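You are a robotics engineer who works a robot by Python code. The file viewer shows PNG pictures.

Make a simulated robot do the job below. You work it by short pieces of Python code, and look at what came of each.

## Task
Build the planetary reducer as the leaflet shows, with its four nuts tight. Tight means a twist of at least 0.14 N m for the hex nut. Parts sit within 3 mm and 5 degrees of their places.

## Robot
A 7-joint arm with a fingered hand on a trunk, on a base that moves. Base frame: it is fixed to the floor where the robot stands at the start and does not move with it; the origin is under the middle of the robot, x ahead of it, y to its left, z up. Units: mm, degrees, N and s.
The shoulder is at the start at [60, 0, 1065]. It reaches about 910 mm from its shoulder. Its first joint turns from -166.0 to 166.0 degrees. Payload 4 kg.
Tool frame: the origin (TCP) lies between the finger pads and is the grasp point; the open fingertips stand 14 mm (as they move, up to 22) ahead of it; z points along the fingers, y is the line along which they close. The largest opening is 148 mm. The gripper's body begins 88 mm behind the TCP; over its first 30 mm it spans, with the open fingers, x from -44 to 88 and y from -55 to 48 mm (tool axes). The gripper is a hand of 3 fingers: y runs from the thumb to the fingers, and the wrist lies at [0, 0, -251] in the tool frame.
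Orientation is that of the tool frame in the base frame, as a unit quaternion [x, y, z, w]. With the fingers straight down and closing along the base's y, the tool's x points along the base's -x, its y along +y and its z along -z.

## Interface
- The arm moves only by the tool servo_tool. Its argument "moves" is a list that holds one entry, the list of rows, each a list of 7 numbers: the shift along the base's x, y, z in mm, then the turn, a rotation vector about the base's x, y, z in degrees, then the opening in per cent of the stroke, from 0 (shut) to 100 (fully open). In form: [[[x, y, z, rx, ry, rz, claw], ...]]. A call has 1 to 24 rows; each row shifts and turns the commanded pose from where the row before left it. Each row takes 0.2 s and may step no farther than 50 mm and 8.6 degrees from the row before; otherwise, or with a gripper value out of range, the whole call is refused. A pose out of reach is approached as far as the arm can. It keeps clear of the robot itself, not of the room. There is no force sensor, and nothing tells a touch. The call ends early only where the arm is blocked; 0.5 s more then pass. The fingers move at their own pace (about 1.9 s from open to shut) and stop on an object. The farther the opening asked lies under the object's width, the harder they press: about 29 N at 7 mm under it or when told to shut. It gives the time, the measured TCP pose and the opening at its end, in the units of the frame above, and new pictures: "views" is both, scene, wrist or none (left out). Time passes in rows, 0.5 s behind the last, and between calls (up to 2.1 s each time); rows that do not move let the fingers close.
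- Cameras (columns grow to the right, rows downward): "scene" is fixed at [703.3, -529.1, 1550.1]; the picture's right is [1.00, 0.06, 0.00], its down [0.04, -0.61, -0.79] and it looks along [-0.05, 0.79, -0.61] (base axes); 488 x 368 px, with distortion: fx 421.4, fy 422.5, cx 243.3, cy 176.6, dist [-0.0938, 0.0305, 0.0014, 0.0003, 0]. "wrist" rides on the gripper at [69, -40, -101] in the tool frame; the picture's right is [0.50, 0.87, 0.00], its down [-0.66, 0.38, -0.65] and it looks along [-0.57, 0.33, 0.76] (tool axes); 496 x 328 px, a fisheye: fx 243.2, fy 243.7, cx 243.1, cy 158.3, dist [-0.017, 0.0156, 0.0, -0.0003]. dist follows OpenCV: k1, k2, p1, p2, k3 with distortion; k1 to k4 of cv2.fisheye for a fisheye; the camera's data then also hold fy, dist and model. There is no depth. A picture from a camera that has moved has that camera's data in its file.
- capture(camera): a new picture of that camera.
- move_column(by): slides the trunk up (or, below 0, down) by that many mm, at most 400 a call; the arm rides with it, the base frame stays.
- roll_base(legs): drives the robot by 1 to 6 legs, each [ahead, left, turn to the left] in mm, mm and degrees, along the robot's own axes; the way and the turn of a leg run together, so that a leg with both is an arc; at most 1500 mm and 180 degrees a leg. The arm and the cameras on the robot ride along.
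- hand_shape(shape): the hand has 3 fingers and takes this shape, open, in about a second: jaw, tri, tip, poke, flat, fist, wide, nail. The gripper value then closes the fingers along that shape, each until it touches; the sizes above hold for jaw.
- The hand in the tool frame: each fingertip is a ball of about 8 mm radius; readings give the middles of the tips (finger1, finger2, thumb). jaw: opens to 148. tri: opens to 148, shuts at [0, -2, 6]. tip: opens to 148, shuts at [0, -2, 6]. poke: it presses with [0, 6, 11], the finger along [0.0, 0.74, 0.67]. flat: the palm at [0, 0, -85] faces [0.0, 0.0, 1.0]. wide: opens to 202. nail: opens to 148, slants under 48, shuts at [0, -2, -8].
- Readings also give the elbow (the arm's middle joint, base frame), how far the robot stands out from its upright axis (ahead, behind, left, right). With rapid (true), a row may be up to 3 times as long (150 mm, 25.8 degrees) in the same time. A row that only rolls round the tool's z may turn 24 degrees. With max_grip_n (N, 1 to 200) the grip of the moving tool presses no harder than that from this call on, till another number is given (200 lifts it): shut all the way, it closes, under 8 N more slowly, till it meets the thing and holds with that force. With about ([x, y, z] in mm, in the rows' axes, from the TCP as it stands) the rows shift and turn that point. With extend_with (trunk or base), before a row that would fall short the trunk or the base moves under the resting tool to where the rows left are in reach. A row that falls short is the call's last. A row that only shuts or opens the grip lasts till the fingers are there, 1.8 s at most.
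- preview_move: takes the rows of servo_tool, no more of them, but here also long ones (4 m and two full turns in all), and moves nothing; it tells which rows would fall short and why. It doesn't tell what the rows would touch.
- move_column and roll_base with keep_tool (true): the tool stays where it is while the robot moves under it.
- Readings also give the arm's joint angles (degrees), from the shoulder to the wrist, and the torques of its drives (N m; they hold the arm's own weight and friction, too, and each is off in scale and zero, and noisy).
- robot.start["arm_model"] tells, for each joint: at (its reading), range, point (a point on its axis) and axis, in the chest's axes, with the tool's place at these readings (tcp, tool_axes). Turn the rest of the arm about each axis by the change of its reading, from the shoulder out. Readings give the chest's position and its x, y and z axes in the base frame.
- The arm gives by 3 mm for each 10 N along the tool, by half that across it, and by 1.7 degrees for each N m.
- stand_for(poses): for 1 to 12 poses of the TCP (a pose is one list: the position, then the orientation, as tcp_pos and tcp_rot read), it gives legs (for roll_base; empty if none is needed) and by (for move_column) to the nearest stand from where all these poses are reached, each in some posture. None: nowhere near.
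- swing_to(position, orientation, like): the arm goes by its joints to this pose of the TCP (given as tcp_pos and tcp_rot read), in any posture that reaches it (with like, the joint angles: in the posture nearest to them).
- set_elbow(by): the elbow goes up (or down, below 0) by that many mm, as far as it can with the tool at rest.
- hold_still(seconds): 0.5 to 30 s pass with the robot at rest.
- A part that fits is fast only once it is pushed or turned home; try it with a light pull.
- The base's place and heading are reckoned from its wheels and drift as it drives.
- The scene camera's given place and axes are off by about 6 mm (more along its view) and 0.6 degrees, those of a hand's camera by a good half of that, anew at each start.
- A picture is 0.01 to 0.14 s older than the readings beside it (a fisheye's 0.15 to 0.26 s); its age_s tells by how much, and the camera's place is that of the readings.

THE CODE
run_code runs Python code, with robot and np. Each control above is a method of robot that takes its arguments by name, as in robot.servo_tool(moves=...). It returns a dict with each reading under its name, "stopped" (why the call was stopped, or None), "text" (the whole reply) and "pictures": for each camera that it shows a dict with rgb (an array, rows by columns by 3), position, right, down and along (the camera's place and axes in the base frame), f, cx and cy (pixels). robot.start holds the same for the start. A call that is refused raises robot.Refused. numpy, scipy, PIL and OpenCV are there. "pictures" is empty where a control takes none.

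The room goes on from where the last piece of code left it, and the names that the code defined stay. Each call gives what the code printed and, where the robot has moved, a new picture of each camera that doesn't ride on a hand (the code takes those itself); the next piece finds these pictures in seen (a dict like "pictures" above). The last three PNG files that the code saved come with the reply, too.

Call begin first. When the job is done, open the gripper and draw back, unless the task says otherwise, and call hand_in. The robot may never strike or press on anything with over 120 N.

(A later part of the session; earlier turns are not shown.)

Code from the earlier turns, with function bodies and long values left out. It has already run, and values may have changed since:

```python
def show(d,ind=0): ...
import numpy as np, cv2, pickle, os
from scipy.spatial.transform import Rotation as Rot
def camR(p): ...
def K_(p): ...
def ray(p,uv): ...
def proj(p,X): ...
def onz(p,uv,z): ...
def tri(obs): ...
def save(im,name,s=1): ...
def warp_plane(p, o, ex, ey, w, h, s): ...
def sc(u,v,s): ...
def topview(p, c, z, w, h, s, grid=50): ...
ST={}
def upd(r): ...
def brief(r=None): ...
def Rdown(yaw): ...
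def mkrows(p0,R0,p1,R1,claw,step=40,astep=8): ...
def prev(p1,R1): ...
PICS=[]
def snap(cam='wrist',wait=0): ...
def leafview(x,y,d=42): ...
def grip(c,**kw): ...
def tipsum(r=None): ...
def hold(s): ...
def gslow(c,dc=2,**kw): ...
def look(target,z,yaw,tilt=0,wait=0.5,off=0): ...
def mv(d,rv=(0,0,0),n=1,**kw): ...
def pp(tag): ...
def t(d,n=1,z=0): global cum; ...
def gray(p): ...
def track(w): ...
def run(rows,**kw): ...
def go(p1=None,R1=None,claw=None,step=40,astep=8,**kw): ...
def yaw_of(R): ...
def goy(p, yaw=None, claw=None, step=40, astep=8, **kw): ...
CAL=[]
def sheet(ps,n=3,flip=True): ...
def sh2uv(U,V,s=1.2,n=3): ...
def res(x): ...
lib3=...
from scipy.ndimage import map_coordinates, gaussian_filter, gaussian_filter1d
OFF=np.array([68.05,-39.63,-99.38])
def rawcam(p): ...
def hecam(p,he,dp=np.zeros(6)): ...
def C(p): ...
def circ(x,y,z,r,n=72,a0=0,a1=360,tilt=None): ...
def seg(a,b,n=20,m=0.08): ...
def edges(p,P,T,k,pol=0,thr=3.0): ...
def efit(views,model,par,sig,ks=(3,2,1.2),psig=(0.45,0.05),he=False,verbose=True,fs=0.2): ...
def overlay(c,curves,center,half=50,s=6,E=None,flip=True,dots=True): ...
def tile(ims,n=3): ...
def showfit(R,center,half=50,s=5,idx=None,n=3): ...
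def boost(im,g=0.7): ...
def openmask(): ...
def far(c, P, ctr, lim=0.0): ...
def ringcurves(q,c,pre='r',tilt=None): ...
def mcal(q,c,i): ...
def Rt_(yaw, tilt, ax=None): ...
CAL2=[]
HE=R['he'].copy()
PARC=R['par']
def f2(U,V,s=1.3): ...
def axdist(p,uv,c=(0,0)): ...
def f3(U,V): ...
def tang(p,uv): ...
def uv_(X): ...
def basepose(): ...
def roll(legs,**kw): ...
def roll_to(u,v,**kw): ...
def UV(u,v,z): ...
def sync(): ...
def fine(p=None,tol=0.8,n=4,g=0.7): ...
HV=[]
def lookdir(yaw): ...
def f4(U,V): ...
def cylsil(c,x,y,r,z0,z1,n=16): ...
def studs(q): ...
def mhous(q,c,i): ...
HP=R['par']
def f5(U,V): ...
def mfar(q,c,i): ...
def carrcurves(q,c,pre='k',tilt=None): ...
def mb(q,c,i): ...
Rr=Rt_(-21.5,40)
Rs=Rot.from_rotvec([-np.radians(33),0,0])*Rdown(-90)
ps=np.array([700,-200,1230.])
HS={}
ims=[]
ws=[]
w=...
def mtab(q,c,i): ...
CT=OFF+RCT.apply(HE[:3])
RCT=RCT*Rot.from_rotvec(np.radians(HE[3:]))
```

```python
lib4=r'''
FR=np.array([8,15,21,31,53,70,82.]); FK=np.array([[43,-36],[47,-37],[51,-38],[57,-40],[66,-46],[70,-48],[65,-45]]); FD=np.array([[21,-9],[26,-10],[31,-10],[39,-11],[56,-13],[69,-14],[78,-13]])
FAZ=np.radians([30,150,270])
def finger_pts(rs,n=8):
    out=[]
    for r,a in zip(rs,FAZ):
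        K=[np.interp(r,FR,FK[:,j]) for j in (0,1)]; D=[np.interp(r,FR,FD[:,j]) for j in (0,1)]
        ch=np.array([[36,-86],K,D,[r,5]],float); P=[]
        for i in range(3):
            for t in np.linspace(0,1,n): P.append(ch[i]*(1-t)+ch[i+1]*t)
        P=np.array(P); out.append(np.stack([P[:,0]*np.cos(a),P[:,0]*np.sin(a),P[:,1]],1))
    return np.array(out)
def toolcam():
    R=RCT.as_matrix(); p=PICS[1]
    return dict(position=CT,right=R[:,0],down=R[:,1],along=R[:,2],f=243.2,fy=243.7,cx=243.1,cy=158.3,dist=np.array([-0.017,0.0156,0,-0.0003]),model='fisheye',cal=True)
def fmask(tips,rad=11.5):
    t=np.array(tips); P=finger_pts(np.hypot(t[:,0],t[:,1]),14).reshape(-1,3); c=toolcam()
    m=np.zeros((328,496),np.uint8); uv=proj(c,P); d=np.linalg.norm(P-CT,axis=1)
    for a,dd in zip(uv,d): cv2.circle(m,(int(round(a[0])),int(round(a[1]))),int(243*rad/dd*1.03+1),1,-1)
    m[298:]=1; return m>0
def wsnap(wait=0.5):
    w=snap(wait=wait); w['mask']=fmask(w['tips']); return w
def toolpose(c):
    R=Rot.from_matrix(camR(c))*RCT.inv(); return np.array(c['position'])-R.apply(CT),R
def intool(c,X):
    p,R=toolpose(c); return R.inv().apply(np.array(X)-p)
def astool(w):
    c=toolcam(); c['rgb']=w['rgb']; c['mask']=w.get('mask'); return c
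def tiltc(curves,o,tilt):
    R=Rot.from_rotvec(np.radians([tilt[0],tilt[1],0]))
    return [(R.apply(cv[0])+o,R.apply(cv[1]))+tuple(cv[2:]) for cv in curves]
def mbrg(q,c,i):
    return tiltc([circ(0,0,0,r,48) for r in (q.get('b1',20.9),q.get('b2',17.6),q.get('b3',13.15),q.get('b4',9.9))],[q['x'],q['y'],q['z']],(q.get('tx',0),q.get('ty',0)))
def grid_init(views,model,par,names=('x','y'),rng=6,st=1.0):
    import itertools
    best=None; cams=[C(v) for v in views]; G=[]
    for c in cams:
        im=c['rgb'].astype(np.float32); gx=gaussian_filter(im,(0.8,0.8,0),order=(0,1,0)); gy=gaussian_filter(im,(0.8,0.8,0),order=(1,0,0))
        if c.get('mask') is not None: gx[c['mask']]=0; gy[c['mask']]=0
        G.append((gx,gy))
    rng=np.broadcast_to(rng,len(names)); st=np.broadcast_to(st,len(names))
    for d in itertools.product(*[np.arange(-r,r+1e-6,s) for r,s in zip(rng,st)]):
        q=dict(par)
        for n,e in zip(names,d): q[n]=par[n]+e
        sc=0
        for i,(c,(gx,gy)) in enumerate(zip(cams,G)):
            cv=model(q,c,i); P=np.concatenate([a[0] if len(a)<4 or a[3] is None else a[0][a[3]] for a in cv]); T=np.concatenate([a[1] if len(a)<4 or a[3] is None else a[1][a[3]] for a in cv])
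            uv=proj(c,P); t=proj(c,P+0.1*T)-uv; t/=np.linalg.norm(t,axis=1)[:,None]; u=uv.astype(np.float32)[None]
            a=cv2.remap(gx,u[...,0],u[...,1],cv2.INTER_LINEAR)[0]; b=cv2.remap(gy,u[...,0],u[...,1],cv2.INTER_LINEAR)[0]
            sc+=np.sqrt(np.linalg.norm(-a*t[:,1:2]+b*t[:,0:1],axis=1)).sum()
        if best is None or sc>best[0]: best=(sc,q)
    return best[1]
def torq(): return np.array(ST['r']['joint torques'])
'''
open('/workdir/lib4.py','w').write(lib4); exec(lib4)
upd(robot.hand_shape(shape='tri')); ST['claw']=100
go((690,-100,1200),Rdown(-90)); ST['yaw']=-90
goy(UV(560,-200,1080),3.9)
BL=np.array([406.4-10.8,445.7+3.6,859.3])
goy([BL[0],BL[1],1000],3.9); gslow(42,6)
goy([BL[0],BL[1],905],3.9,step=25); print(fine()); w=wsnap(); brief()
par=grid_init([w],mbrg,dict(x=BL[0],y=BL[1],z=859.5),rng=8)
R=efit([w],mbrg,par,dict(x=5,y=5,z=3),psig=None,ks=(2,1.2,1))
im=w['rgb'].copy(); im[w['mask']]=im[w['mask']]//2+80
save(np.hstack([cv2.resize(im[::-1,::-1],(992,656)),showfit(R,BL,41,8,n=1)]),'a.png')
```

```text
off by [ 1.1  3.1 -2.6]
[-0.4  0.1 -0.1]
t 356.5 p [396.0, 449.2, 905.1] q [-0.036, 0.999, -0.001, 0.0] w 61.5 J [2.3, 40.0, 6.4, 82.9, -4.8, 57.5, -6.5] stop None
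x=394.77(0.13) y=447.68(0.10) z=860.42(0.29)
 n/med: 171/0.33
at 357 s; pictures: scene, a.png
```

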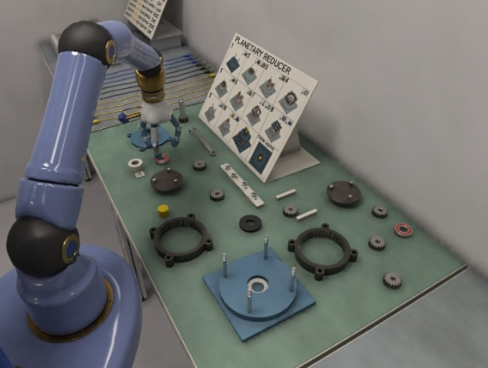

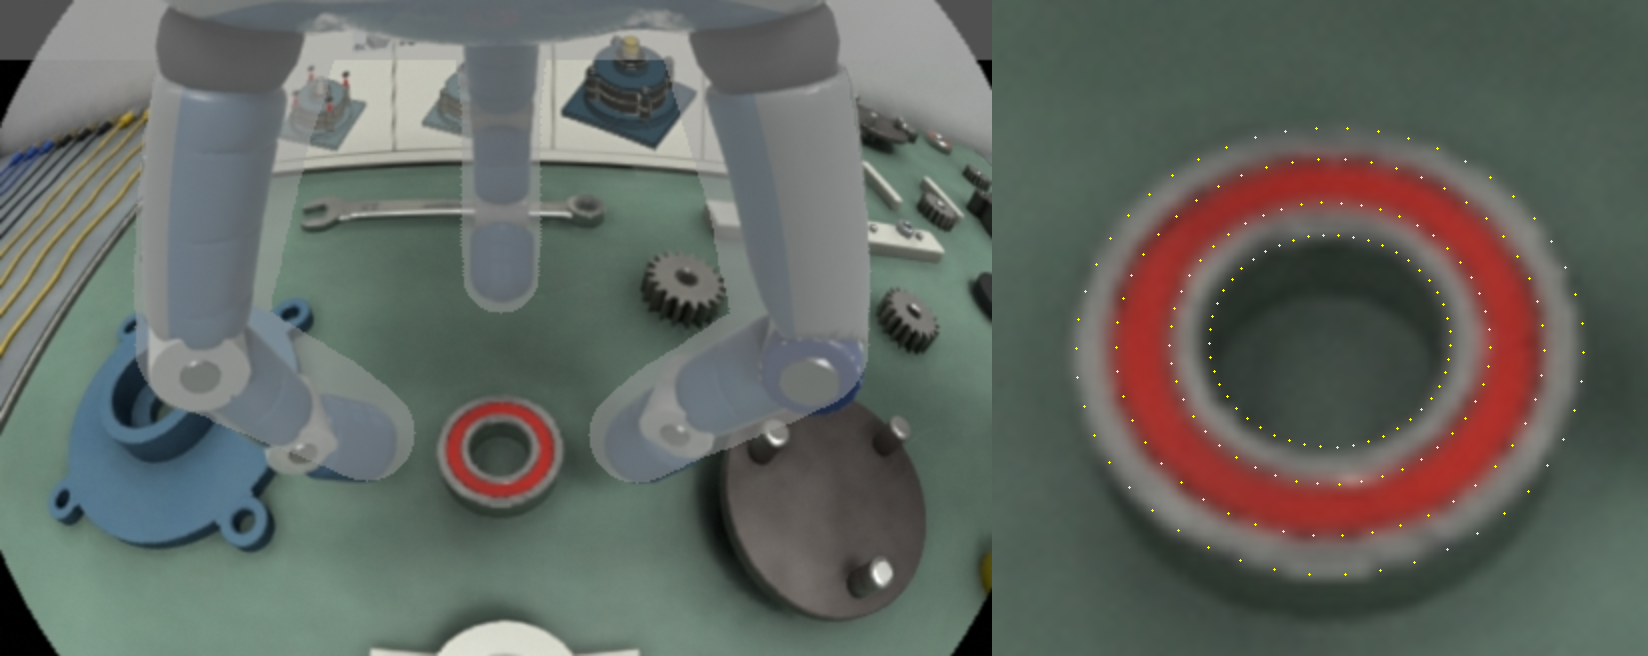

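```python
fmask.__defaults__=(12.5,)
BV=[w]
for y,z in ((123.9,895),(-116.1,895),(3.9,885)):
    goy([394.8,447.7,z],y,astep=12) if False else goy([394.8,447.7,z],y); fine(); BV.append(wsnap()); print(ST['p'],ST['r']['joint angles'])
par=dict(x=394.8,y=447.7,z=860,b1=20.9,b2=17.6,b3=13.15,b4=9.9)
R=efit(BV,mbrg,par,{k:3 for k in par},ks=(2,1.2,1)); print(R['dp']); BRG={k:R['par'][k] for k in ('b1','b2','b3','b4')}; BLP=R['par']
save(showfit(R,[394.8,447.7,858],48,5,n=4),'a.png')
```

```text
[394.2 448.  895.6] [19.9, 45.3, 34.4, 83.6, -27.8, 59.9, -110.7]
[394.1 448.  895.4] [-15.5, 42.2, -20.7, 83.7, 16.6, 57.1, 99.1]
[394.5 448.2 884.8] [2.0, 41.6, 6.4, 84.0, -5.5, 54.9, -5.6]
x=394.61(0.24) y=448.01(0.24) z=861.03(0.47) b1=20.60(0.07) b2=17.93(0.06) b3=12.74(0.05) b4=10.49(0.04)
 n/med: 186/0.16 188/0.15 192/0.10 186/0.19
[[ 0.05  0.07  0.33  0.01 -0.    0.  ]
 [ 0.25  0.17 -0.08  0.   -0.01 -0.  ]
 [-0.13 -0.26  0.07 -0.01 -0.   -0.  ]
 [-0.17  0.02 -0.34 -0.    0.01  0.  ]]
at 376 s; pictures: scene, a.png
```

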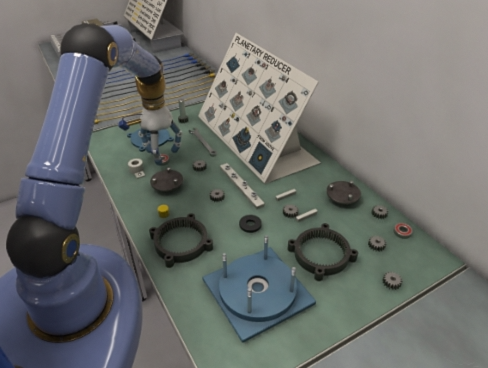

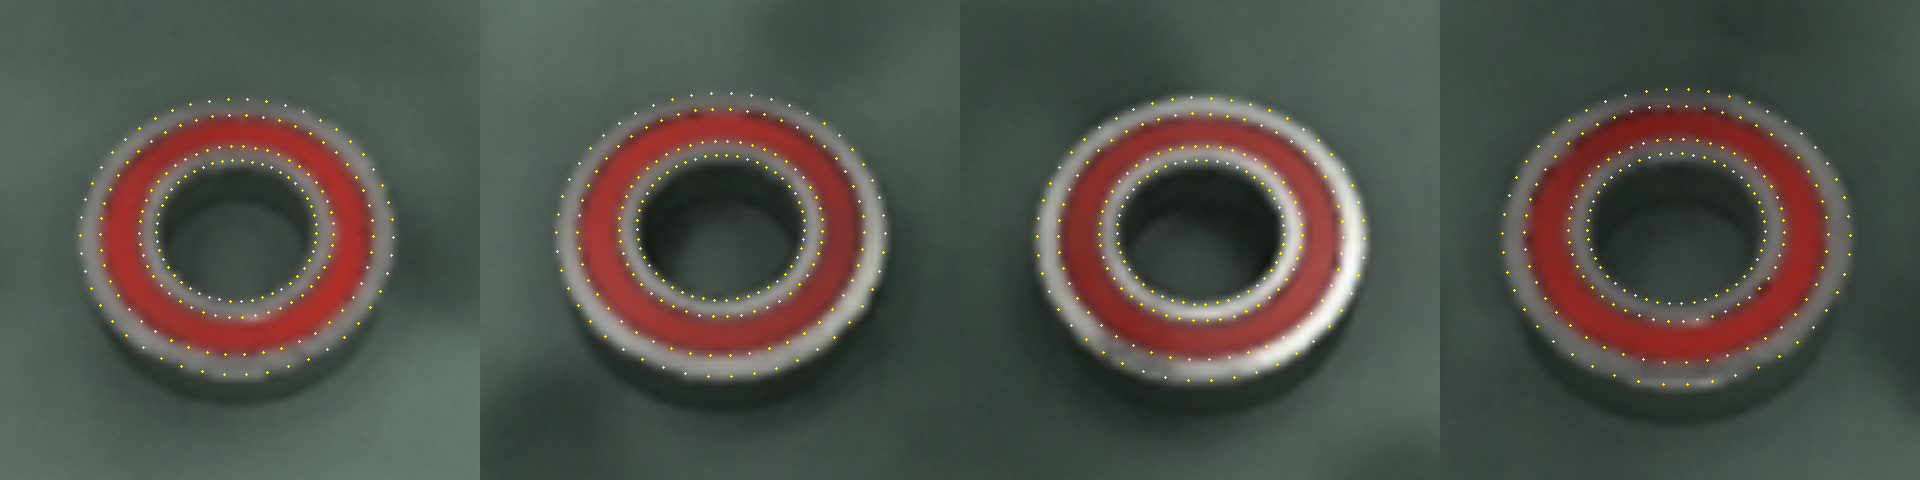

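```python
def brg_tool(w,guess,tilt=False,verbose=False,rng=3):
    # bearing in a frame with z up that rides on the tool (vertical hand)
    c=C(w); par=dict(BRG,x=guess[0],y=guess[1],z=guess[2],tx=0,ty=0)
    if rng: par=grid_init([c],mbrg,par,rng=rng)
    sig=dict(x=5,y=5,z=3)
    if tilt: sig.update(tx=5,ty=5)
    R=efit([c],mbrg,par,sig,psig=None,ks=(2,1.2,1),verbose=verbose); q=R['par']
    return intool(c,[q['x'],q['y'],q['z']]),R
BL=np.array([394.6,448,861.])
gslow(38,2)
for z in (872,868,866,865,864,863,862,861,860):
    go([394.6,448,z],step=3); w=wsnap(); t,R=brg_tool(w,BL,rng=0)
    print(z,ST['p'],'brg in tool',t,tipsum(),torq()[[1,3]])
    if np.mean(np.array(ST['r']['fingertips'])[:,2])<4.6 or ST['p'][2]-z>3: break
save(w['rgb'][::-1,::-1],'a.png',2)
```

```text
872 [393.9 449.  872.9] brg in tool [-1.05 -0.22 10.95] w 55.4 r [35.8 36.2 35.8] z [6.9 6.5 5.3] [-17.09  -5.73]
868 [394.3 449.1 867.2] brg in tool [-1.06 -0.43  6.66] w 55.4 r [35.8 36.2 35.8] z [6.9 6.5 5.3] [-16.95  -5.55]
866 [393.8 448.  865.2] brg in tool [-1.21 -0.07  4.7 ] w 55.4 r [35.8 36.2 35.8] z [6.9 6.5 5.3] [-16.89  -5.69]
865 [394.5 447.6 865.8] brg in tool [-1.21  0.76  4.53] w 55.4 r [35.8 36.2 35.8] z [6.9 6.5 5.3] [-16.33  -5.46]
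864 [394.4 447.2 865.4] brg in tool [-1.38  1.02  4.18] w 55.6 r [35.8 36.2 35.8] z [6.9 6.5 5.3] [-14.38  -3.63]
863 [392.9 447.3 864.2] brg in tool [-1.16  0.27  4.07] w 57.6 r [34.4 36.2 35.6] z [6.4 6.5 4.9] [-14.61  -4.41]
862 [393.  447.2 864.3] brg in tool [-0.97  0.05  4.01] w 55.9 r [35.6 37.2 35.9] z [6.  5.9 6.1] [-12.46  -3.37]
861 [392.6 446.9 864.2] brg in tool [-1.33  0.26  4.04] w 56.4 r [35.6 37.2 35.9] z [6.  5.9 6.1] [-11.58  -3.76]
at 386 s; pictures: scene, a.png
```

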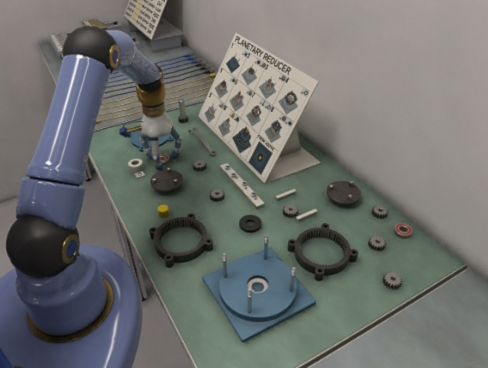

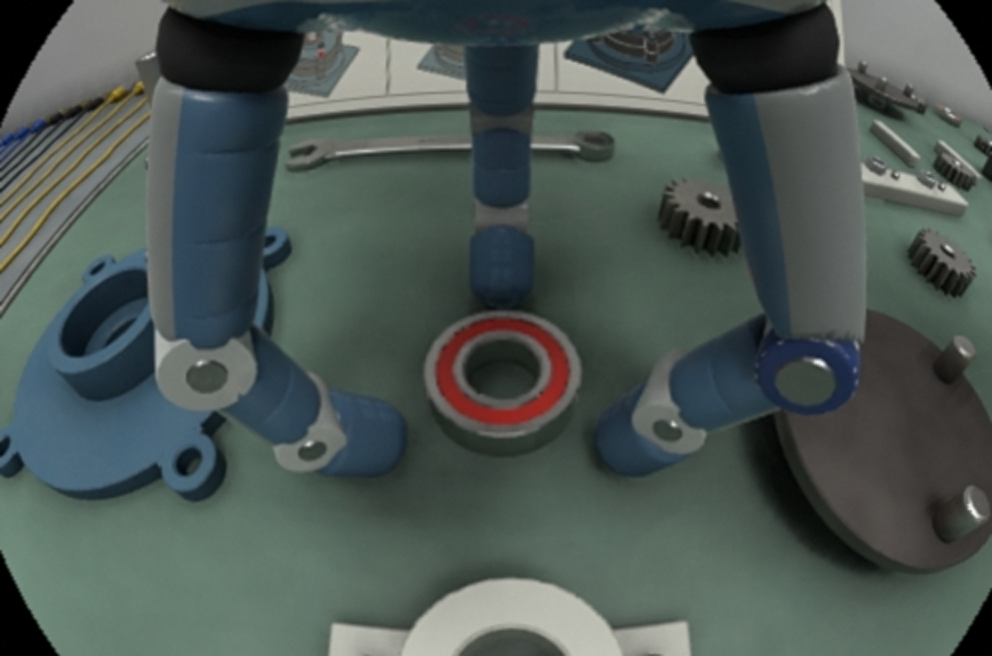

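```python
def servo_tool_pt(meas,want,tol=0.5,n=6,g=0.8,verbose=True):
    # meas() -> point in the tool frame; move so that it comes to 'want'
    for i in range(n):
        t=meas(); e=t-np.array(want)
        if verbose: print('   e',e)
        if np.all(np.abs(e)<tol): break
        mv(g*ST['cR'].apply(e))
    return t
go([395.2,448,868],step=4)
servo_tool_pt(lambda: brg_tool(wsnap(),BL,rng=0)[0],[0,0,6.8],tol=0.7)
gslow(30,2,max_grip_n=8); print(tipsum())
gslow(20,1.5); hold(0.5); print(tipsum(),ST['r']['fingertips'])
w=wsnap(); t,R=brg_tool(w,BL,tilt=True,verbose=True); print(t)
mv([0,0,16],n=4); w2=wsnap(); t,R2=brg_tool(w2,BL+[0,0,16],tilt=True,verbose=True); print(t,tipsum())
save(sheet([w,w2],2),'a.png',2)
```

```text
e [-0.27  0.53  0.57]
w 43.8 r [29.3 29.5 29.4] z [6.2 5.  5.9]
w 40.1 r [27.2 26.7 26. ] z [4.9 5.3 5.2] [[23.9, 12.9, 4.9], [-23.6, 12.5, 5.3], [0.3, -26.0, 5.2]]
x=395.02(0.25) y=448.18(0.17) z=860.61(0.41) tx=-0.05(0.41) ty=-0.19(0.50)
 n/med: 113/0.17
[-0.28  0.33  7.52]
x=392.27(0.87) y=444.95(0.66) z=875.95(1.56) tx=2.26(1.86) ty=0.96(1.79)
 n/med: 30/0.58
[ 2.44 -2.61  7.54] w 28.2 r [23.  21.7 23.3] z [6.4 5.4 6.3]
at 393 s; pictures: scene, a.png
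```

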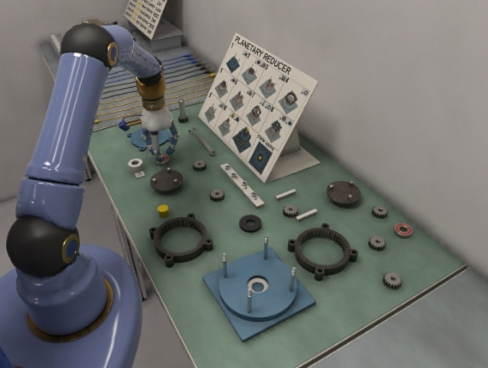

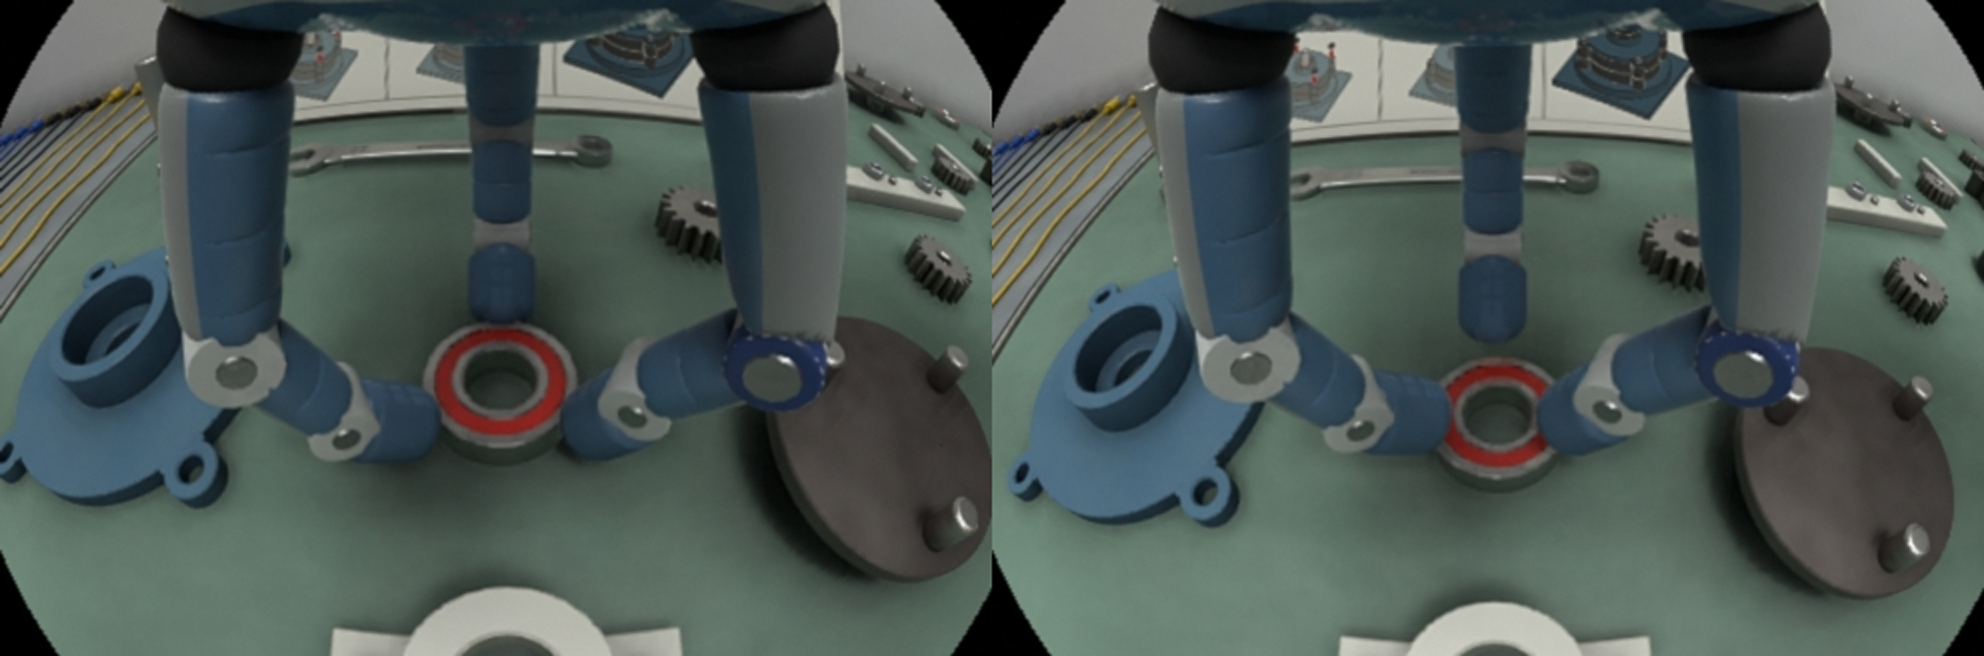

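```python
gslow(38,4); hold(0.3)
mv([0,0,-17],n=5)
servo_tool_pt(lambda: brg_tool(wsnap(),BL,rng=2)[0],[0,0,4.9],tol=0.6)
for c in (31,29,27.5,26,24.5):
    gslow(c,1.5,max_grip_n=8); hold(0.5); w=wsnap(0); print(c,tipsum(),brg_tool(w,BL,rng=0)[0],torq()[[1,3]])
mv([0,0,6],n=3); w2=wsnap(); t,R2=brg_tool(w2,BL+[0,0,6],tilt=True,verbose=True); print(t,tipsum())
save(sheet([w,w2],2),'a.png',2)
```

```text
Traceback (most recent call last):
  File "code45", line 2, in <module>
    gslow(38,4); hold(0.3)
                 ~~~~^^^^^
  File "code10", line 4, in hold
    def hold(s): return upd(robot.hold_still(seconds=s))
                            ~~~~~~~~~~~~~~~~^^^^^^^^^^^
Refused: 0.3 is not a number from 0.5 to 30
at 396 s; pictures: scene
```

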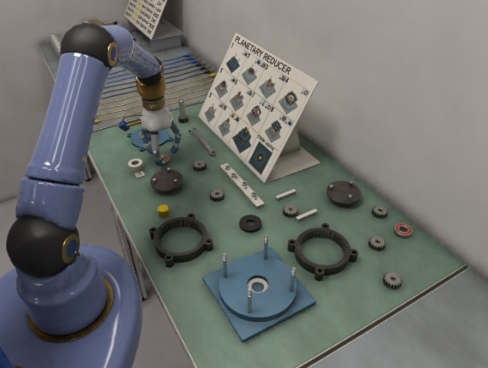

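```python
mv([0,0,-17],n=5)
servo_tool_pt(lambda: brg_tool(wsnap(),BL,rng=2)[0],[0,0,4.9],tol=0.6)
for c in (31,29,27.5,26,24.5):
    gslow(c,1.5,max_grip_n=8); hold(0.5); w=wsnap(0); print(c,tipsum(),brg_tool(w,BL,rng=0)[0],torq()[[1,3]])
mv([0,0,6],n=3); w2=wsnap(); t,R2=brg_tool(w2,BL+[0,0,6],tilt=True,verbose=True); print(t,tipsum())
save(sheet([w,w2],2),'a.png',2)
```

```text
e [-0.58 -3.09  1.85]
   e [ 0.31 -0.16 -0.03]
31 w 45.3 r [31.4 31.4 31.4] z [6.6 6.4 5. ] [1.42 1.56 3.62] [-16.68  -5.7 ]
29 w 42.2 r [28.8 29.7 30.3] z [6.2 6.2 6.5] [1.45 1.45 3.39] [-16.77  -5.63]
27.5 w 41.4 r [29.1 28.5 29. ] z [6.2 5.6 5.8] [1.37 1.42 3.32] [-16.57  -5.72]
26 w 40.2 r [26.  27.1 27. ] z [5.2 5.3 5.9] [1.83 1.31 2.07] [-16.94  -5.82]
24.5 w 39.3 r [27.4 26.4 27. ] z [5.8 4.7 5.9] [2.95 0.67 0.59] [-16.92  -5.72]
x=394.05(0.22) y=445.64(0.17) z=866.97(0.36) tx=-0.28(0.38) ty=-0.55(0.54)
 n/med: 118/0.19
[0.43 0.2  4.35] w 39.3 r [27.4 26.4 27. ] z [5.8 4.7 5.9]
at 407 s; pictures: scene, a.png
```

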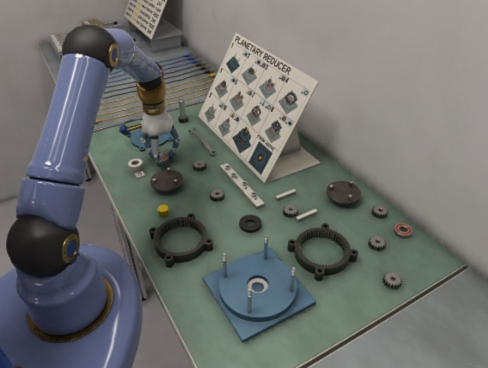

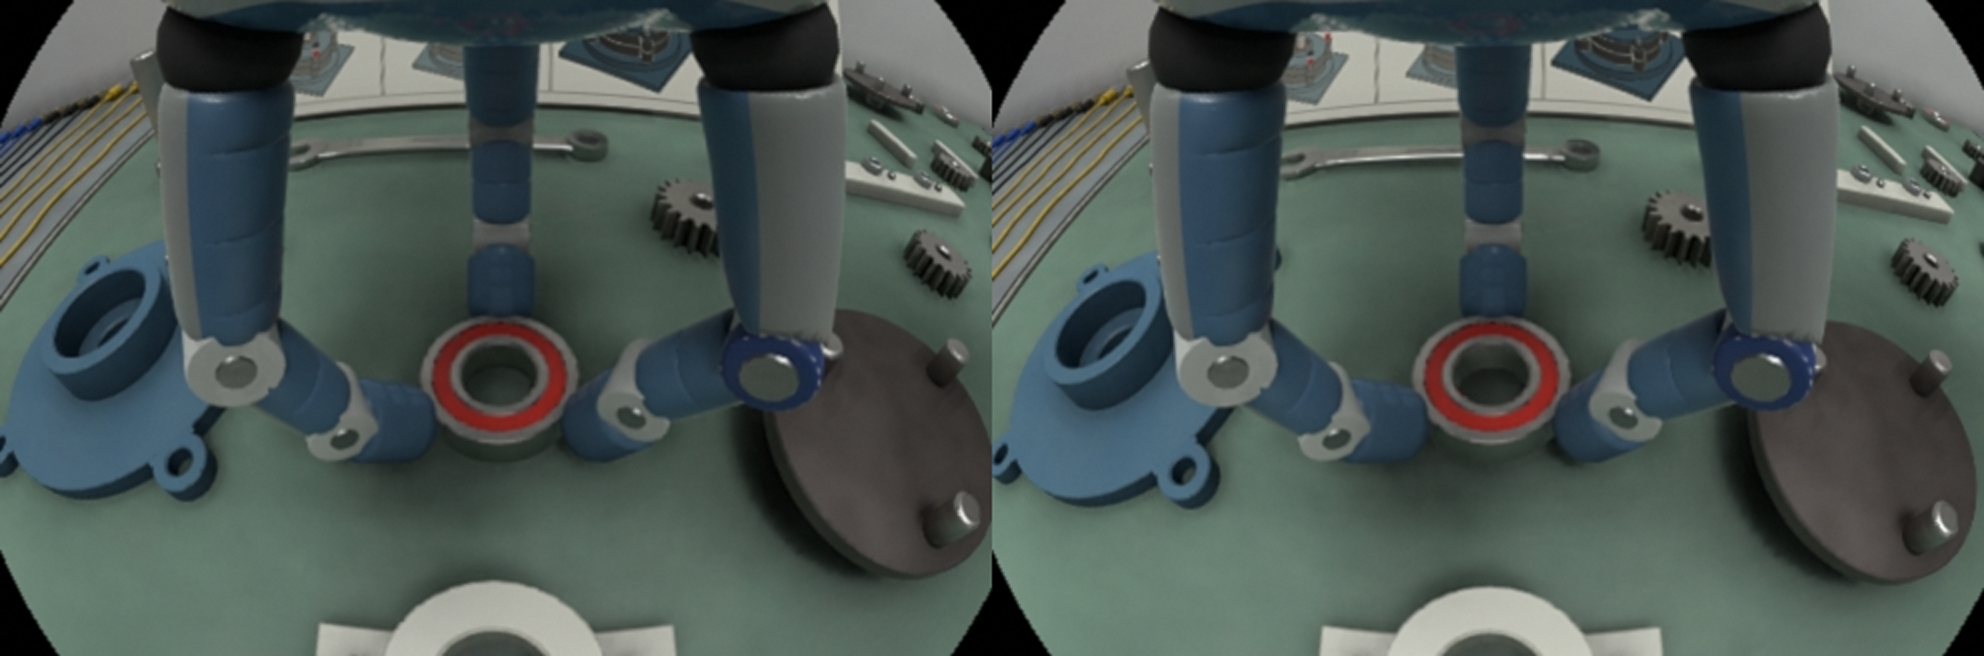

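```python
src=lib3.replace("if pol: m=np.maximum(0,pol*g.mean(2))*1.7","if np.ndim(pol)>0: m=np.maximum(0,g@np.array(pol,np.float32))\n    elif pol: m=np.maximum(0,pol*g.mean(2))*1.7")
exec(src); open('/workdir/lib3.py','w').write(src); lib3=src
RED=np.array([1,-0.6,-0.4])
def mbrg(q,c,i):
    cv=[circ(0,0,0,q['b1'],48),circ(0,0,0,q['b2'],48)+(-RED,),circ(0,0,0,q['b3'],48)+(RED,),circ(0,0,0,q['b4'],40)+(1,)]
    return tiltc(cv,[q['x'],q['y'],q['z']],(q.get('tx',0),q.get('ty',0)))
par=dict(BLP); R=efit(BV,mbrg,par,{k:3 for k in par},ks=(2,1.2,1)); BRG={k:R['par'][k] for k in ('b1','b2','b3','b4')}
def fromtool(c,t):
    p,R=toolpose(c); return p+R.apply(t)
def held_brg(w,t0=(0,0,4.5),verbose=False):
    c=C(w); g=fromtool(c,t0); par=dict(BRG,x=g[0],y=g[1],z=g[2],tx=0,ty=0)
    R=efit([c],mbrg,par,dict(x=5,y=5,z=3,tx=4,ty=4),psig=None,ks=(4,2,1.2,1),verbose=verbose); q=R['par']
    return intool(c,[q['x'],q['y'],q['z']]),R
mv([0,0,20],n=4); print(held_brg(wsnap())[0])
goy([395,448,1000],step=25); goy([693.6,6,1000],step=30); fine()
HV2=[]
for z in (1000,960,930,912):
    goy([693.6,6,z],step=15); fine(); w=wsnap(); HV2.append(w); print(z,ST['p'],held_brg(w)[0],tipsum())
brief(); save(sheet(HV2,2),'a.png',2)
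```

```text
x=394.59(0.24) y=448.01(0.24) z=860.75(0.48) b1=20.66(0.07) b2=17.48(0.06) b3=13.10(0.04) b4=10.48(0.04)
 n/med: 183/0.08 183/0.09 184/0.10 182/0.11
[0.46 0.17 4.78]
1000 [692.2   6.2 999.1] [ 0.22 -0.09  4.49] w 39.3 r [27.3 26.4 27. ] z [5.  4.7 5.9]
960 [693.3   6.3 959.4] [ 0.27 -0.13  4.38] w 39.3 r [27.3 26.4 27. ] z [5.  4.7 5.9]
930 [694.    6.2 930.4] [ 0.48 -0.09  4.26] w 38.8 r [26.5 26.4 27. ] z [5.5 4.7 5.9]
912 [694.6   5.1 912.6] [ 0.48 -0.35  4.49] w 38.6 r [26.3 25.4 27. ] z [5.9 5.1 5.9]
t 426.0 p [694.6, 5.1, 912.6] q [-0.034, 0.999, 0.0, 0.0] w 38.6 J [50.4, 15.4, -19.7, 124.0, 7.8, 41.5, -86.8] stop None
at 426 s; pictures: scene, a.png
```

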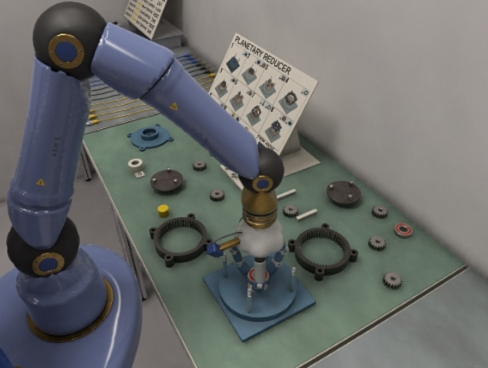

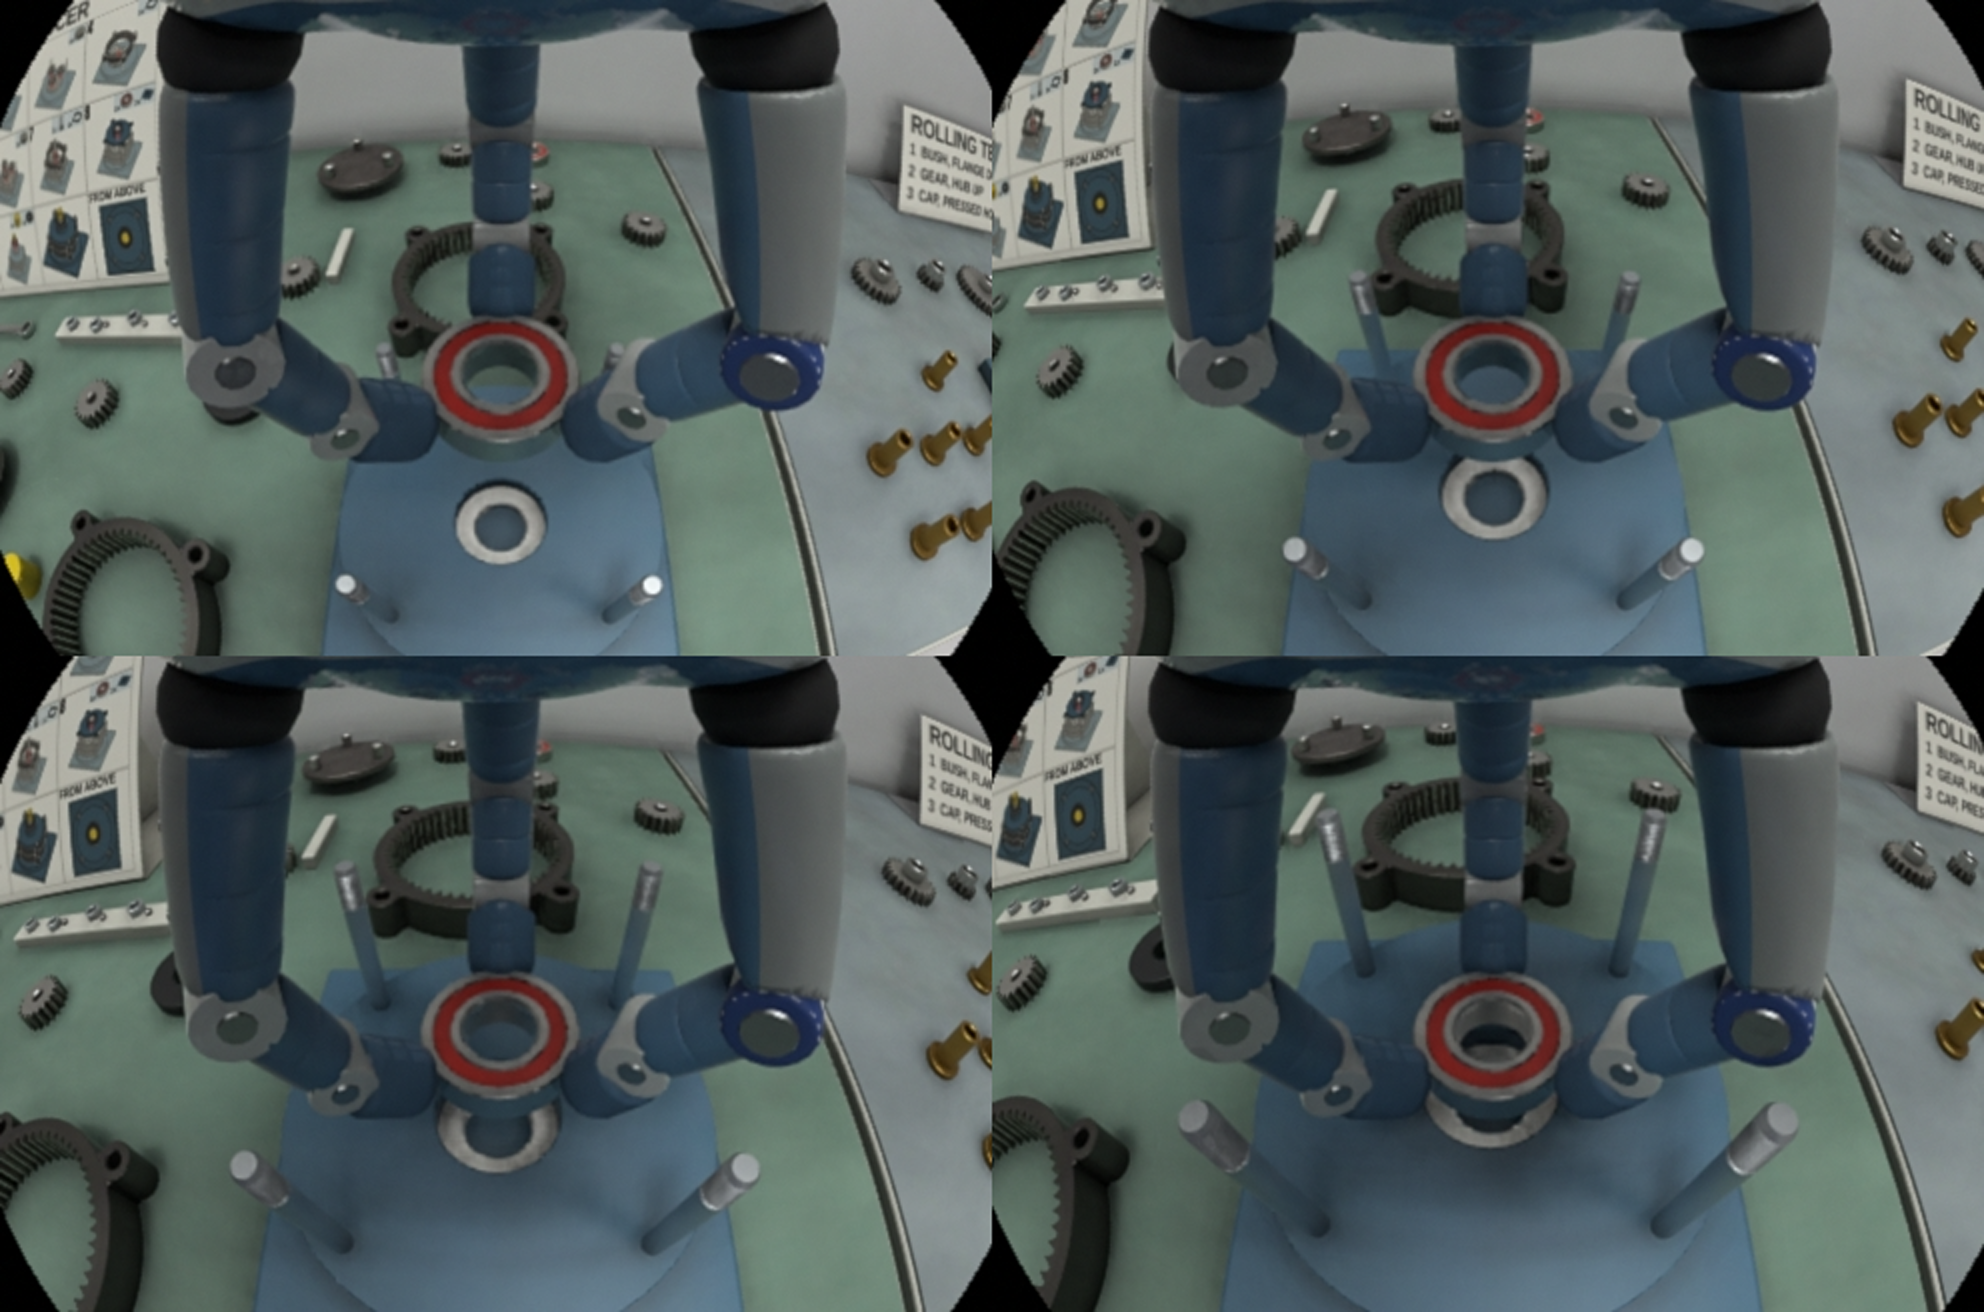

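```python
def addmask(w,pts,pad=3):
    uv=proj(C(w),pts); m=w['mask'].astype(np.uint8); cv2.fillConvexPoly(m,cv2.convexHull(uv.round().astype(np.int32)),1)
    cv2.polylines(m,[cv2.convexHull(uv.round().astype(np.int32))],True,1,2*pad); q=dict(w); q['mask']=m>0; return q
def cylpts(x,y,z0,z1,r): return np.vstack([circ(x,y,z0,r,24)[0],circ(x,y,z1,r,24)[0]])
def maskheld(w,r,t0,t1):
    c=C(w); return addmask(w,fromtool(c,cylpts(0,0,t0,t1,r)))
def mhous(q,c,i):
    out=[]; x,y,z=q['hx'],q['hy'],q['hz']
    if q.get('pocket',1):
        P,T=circ(x,y,z,q['r1'],64); out.append((P,T,0,far(c,P,(x,y),0.5)|~far(c,P,(x,y),-0.5)))
        P,T=circ(x,y,z-q['d2'],q['r2'],64); out.append((P,T,-1,far(c,P,(x,y),0.3)))
        out.append(circ(x,y,z-q['d2'],q['r3'],36)+(1,))
    zl=q.get('zl',4)
    for sx,sy in studs(q):
        out+=cylsil(c,sx,sy,q['rs'],z+zl,z+q['hs']-2,24)
        P,T=circ(sx,sy,z+q['hs'],q['rt'],20); out.append((P,T,0,far(c,P,(sx,sy),0.0)))
    cs=[(x+q['Rq']*np.cos(np.radians(q['ha']+90*k)),y+q['Rq']*np.sin(np.radians(q['ha']+90*k)),z-q['dq']) for k in range(5)]
    for k in range(4):
        P,T=seg(cs[k],cs[k+1],30,0.04); m=(np.array(cs[k])+cs[k+1])/2-[x,y,0]; m[2]=0; m/=np.linalg.norm(m)
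        vis=(np.array(c['position'])-P[0])@m<-3
        t=np.linspace(0,1,30); out.append((P,T,0,(abs(t-0.5)>q.get('qcut',0.3))&vis))
    return out
HV2m=[maskheld(w,21,4,15) for w in HV2]
par=dict(HP); par['rt']=3.6
sig={k:3 for k in par if k not in('d3','Rd')}
R=efit(HV2m,mhous,par,sig,ks=(3,1.5,1)); print(R['dp'])
par=R['par']; R=efit(HV2m+HV,mhous,par,sig,ks=(2,1.2,1),psig=(0.6,0.08)); print(R['dp']); HP=R['par']
save(showfit(R,[693,6,900],165,3,idx=(2,3),n=2),'a.png')
```

```text
hx=692.96(0.46) hy=5.76(0.36) hz=878.97(1.10) ha=78.76(0.03) Rs=67.53(0.43) rs=3.88(0.03) rt=2.91(0.05) hs=67.74(0.49) r1=21.27(0.14) r2=21.56(0.16) d2=9.68(0.23) r3=12.68(0.09) Rq=119.83(0.80) dq=17.41(0.40)
 n/med: 218/0.13 255/0.15 285/0.17 279/0.14
[[ 0.37 -0.23 -0.05  0.02 -0.01 -0.03]
 [-0.03  0.01 -0.19  0.02  0.01 -0.03]
 [ 0.37  0.12  0.41  0.03  0.01  0.02]
 [-0.69  0.1  -0.14 -0.    0.09  0.03]]
hx=693.28(0.24) hy=5.93(0.23) hz=878.97(0.60) ha=78.81(0.03) Rs=67.66(0.20) rs=3.89(0.02) rt=2.95(0.04) hs=67.73(0.23) r1=21.31(0.07) r2=21.69(0.08) d2=9.86(0.13) r3=12.74(0.05) Rq=119.91(0.39) dq=17.39(0.20)
 n/med: 217/0.12 256/0.15 282/0.17 279/0.15 349/0.13 361/0.13 338/0.10 314/0.11
[[ 0.62 -0.26  0.22  0.06 -0.01 -0.03]
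 [ 0.19  0.05  0.03  0.04  0.01 -0.01]
 [ 0.68  0.11  0.59  0.05  0.04  0.07]
 [-0.39  0.12  0.05  0.    0.13  0.09]
 [ 0.81 -0.14  0.28 -0.03  0.02 -0.  ]
 [-0.88 -0.2  -0.48  0.    0.03 -0.02]
 [-0.58  0.59 -0.05 -0.02 -0.06 -0.09]
 [-0.46 -0.27 -0.63 -0.08 -0.06 -0.04]]
at 426 s; pictures: a.png
```

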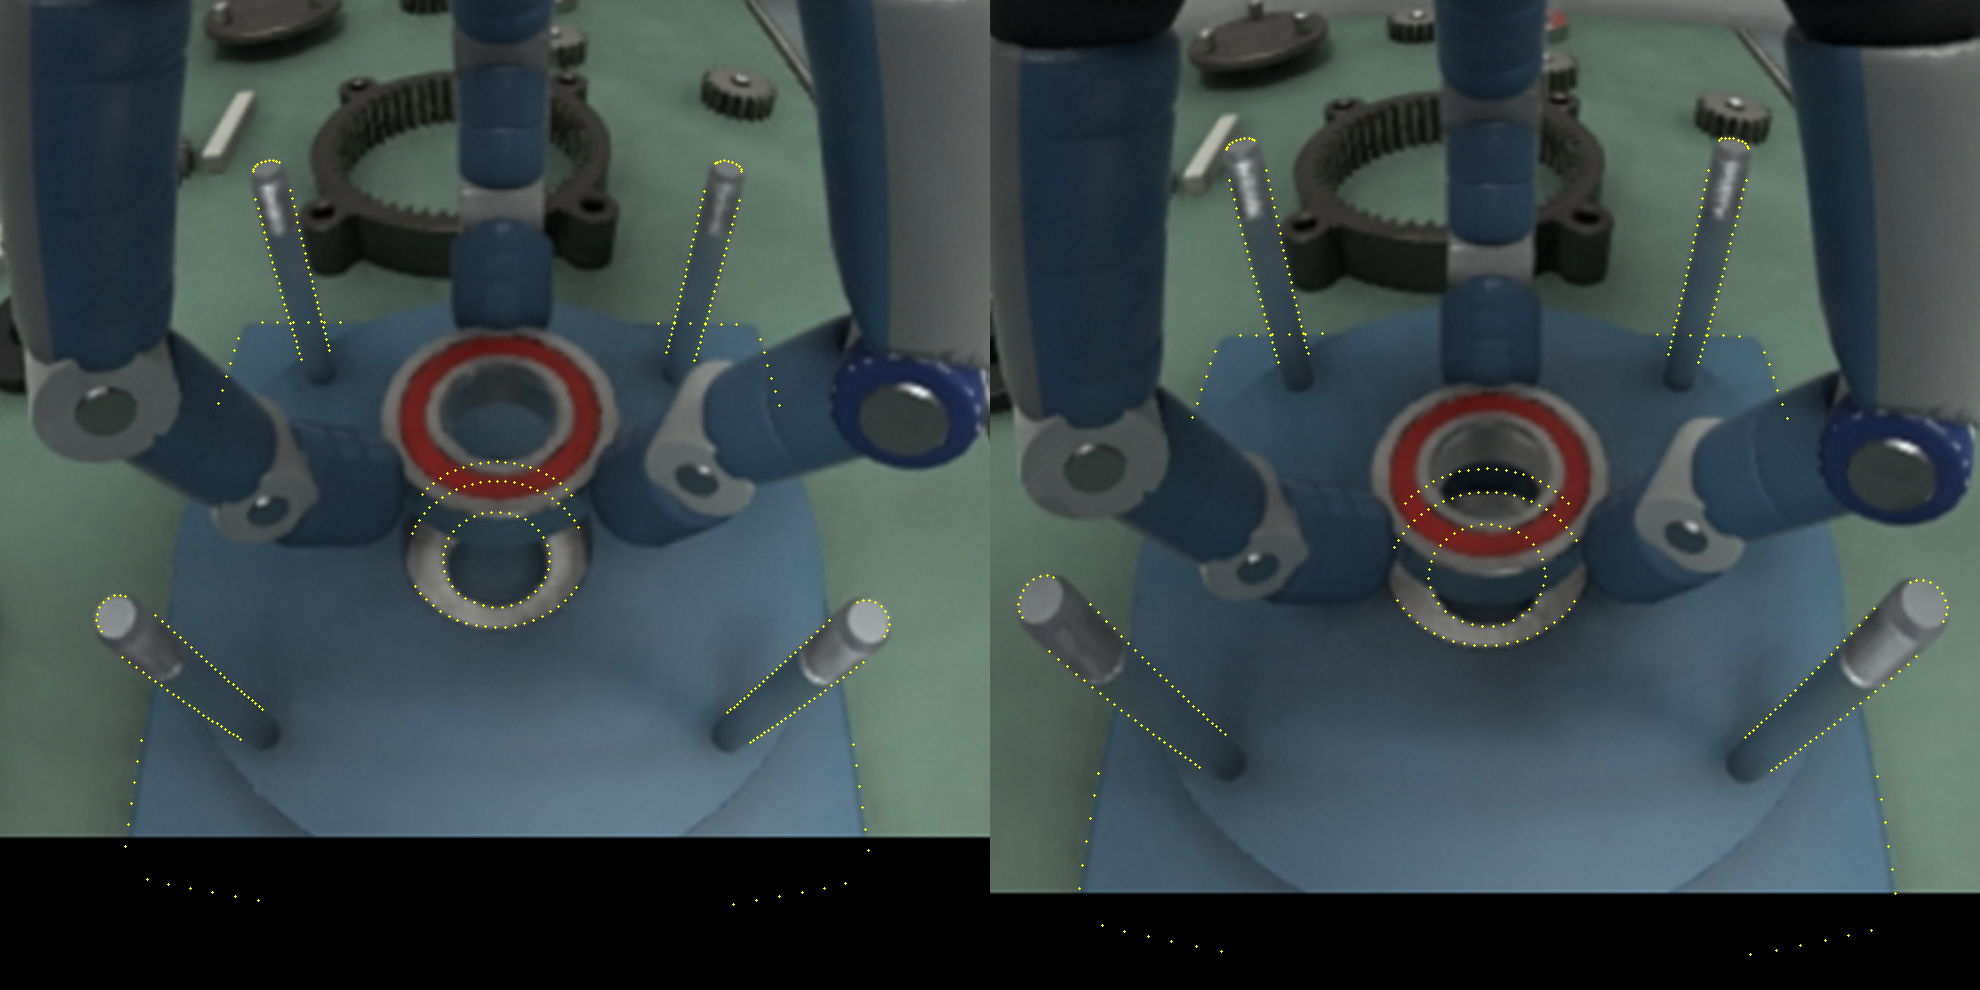

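```python
HC=np.array([HP['hx'],HP['hy'],HP['hz']])
def loc(w,verbose=False,model=None,ks=(4,2,1.2),**kw):
    q=dict(HP,**kw); c=C(w)
    if 'off' in ST: c=dict(c); c['position']=c['position']+ST['off']
    R=efit([c],model or mhous,q,{},ks=ks,psig=(2.0,0.12),verbose=verbose)
    c=R['cams'][0]; c['nfit']=(len(R['res'][0]),float(np.median(abs(R['res'][0])))); c['dp']=R['dp'][0]; return c
def meas_brg(verbose=False):
    w=wsnap(); c=loc(maskheld(w,21,4,15)); c['mask']=w['mask']
    t,R=held_brg(c); q=R['par']; e=np.array([q['x'],q['y'],q['z']])-HC
    if verbose: print('brg-hous',e,'tilt',round(q['tx'],1),round(q['ty'],1),'in tool',t,'fit',c['nfit'],c['dp'],'T',torq()[[1,3]])
    ST['lastR']=R; return e
def servo(meas,want,tol=(0.3,0.3,0.8),n=8,g=0.7):
    for i in range(n):
        e=np.array(want)-meas()
        if np.all(np.abs(e)<tol): return True
        mv(g*e)
    return False
goy([693.3,6,900],step=4)
ok=servo(lambda:meas_brg(True),[0,0,12]); print(ok)
save(ST['lastR']['cams'][0]['rgb'][::-1,::-1],'a.png',3)
```

```text
brg-hous [ 0.82 -1.01 17.7 ] tilt 0.7 -0.6 in tool [ 0.57 -0.41  4.34] fit (240, 0.14699949440720222) [ 0.04 -0.5   0.46  0.04  0.05  0.02] T [-10.19  -4.89]
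brg-hous [-0.43 -0.17 13.29] tilt 0.9 -0.3 in tool [ 0.64 -0.46  4.19] fit (216, 0.12343951643689527) [ 0.75 -0.37 -0.14  0.07  0.2   0.09] T [-10.27  -4.99]
brg-hous [ 0.76 -0.1  12.86] tilt 1.0 -0.3 in tool [ 0.6  -0.44  4.28] fit (234, 0.13998985220362675) [ 0.39 -0.08  0.48  0.07  0.09 -0.03] T [-10.56  -4.92]
brg-hous [-0.35 -0.19 11.89] tilt 0.9 -0.5 in tool [ 0.52 -0.37  4.39] fit (217, 0.11861109773275136) [ 0.43 -0.06 -0.09  0.    0.05  0.15] T [-10.21  -4.94]
brg-hous [-0.31 -0.22 11.76] tilt 0.9 -0.4 in tool [ 0.54 -0.36  4.38] fit (220, 0.13442825676681097) [ 0.44 -0.08 -0.12  0.02  0.03  0.15] T [-9.68 -4.69]
brg-hous [-0.33 -0.25 11.87] tilt 0.6 -0.5 in tool [ 0.56 -0.39  4.29] fit (217, 0.12902621679431792) [ 0.44 -0.07 -0.1   0.01  0.03  0.15] T [-9.89 -4.73]
brg-hous [-0.21 -0.15 11.68] tilt 0.9 -0.7 in tool [ 0.44 -0.31  4.49] fit (215, 0.13174556997505688) [ 0.44 -0.06 -0.09  0.01  0.04  0.15] T [-9.61 -4.55]
True
at 433 s; pictures: scene, a.png
```

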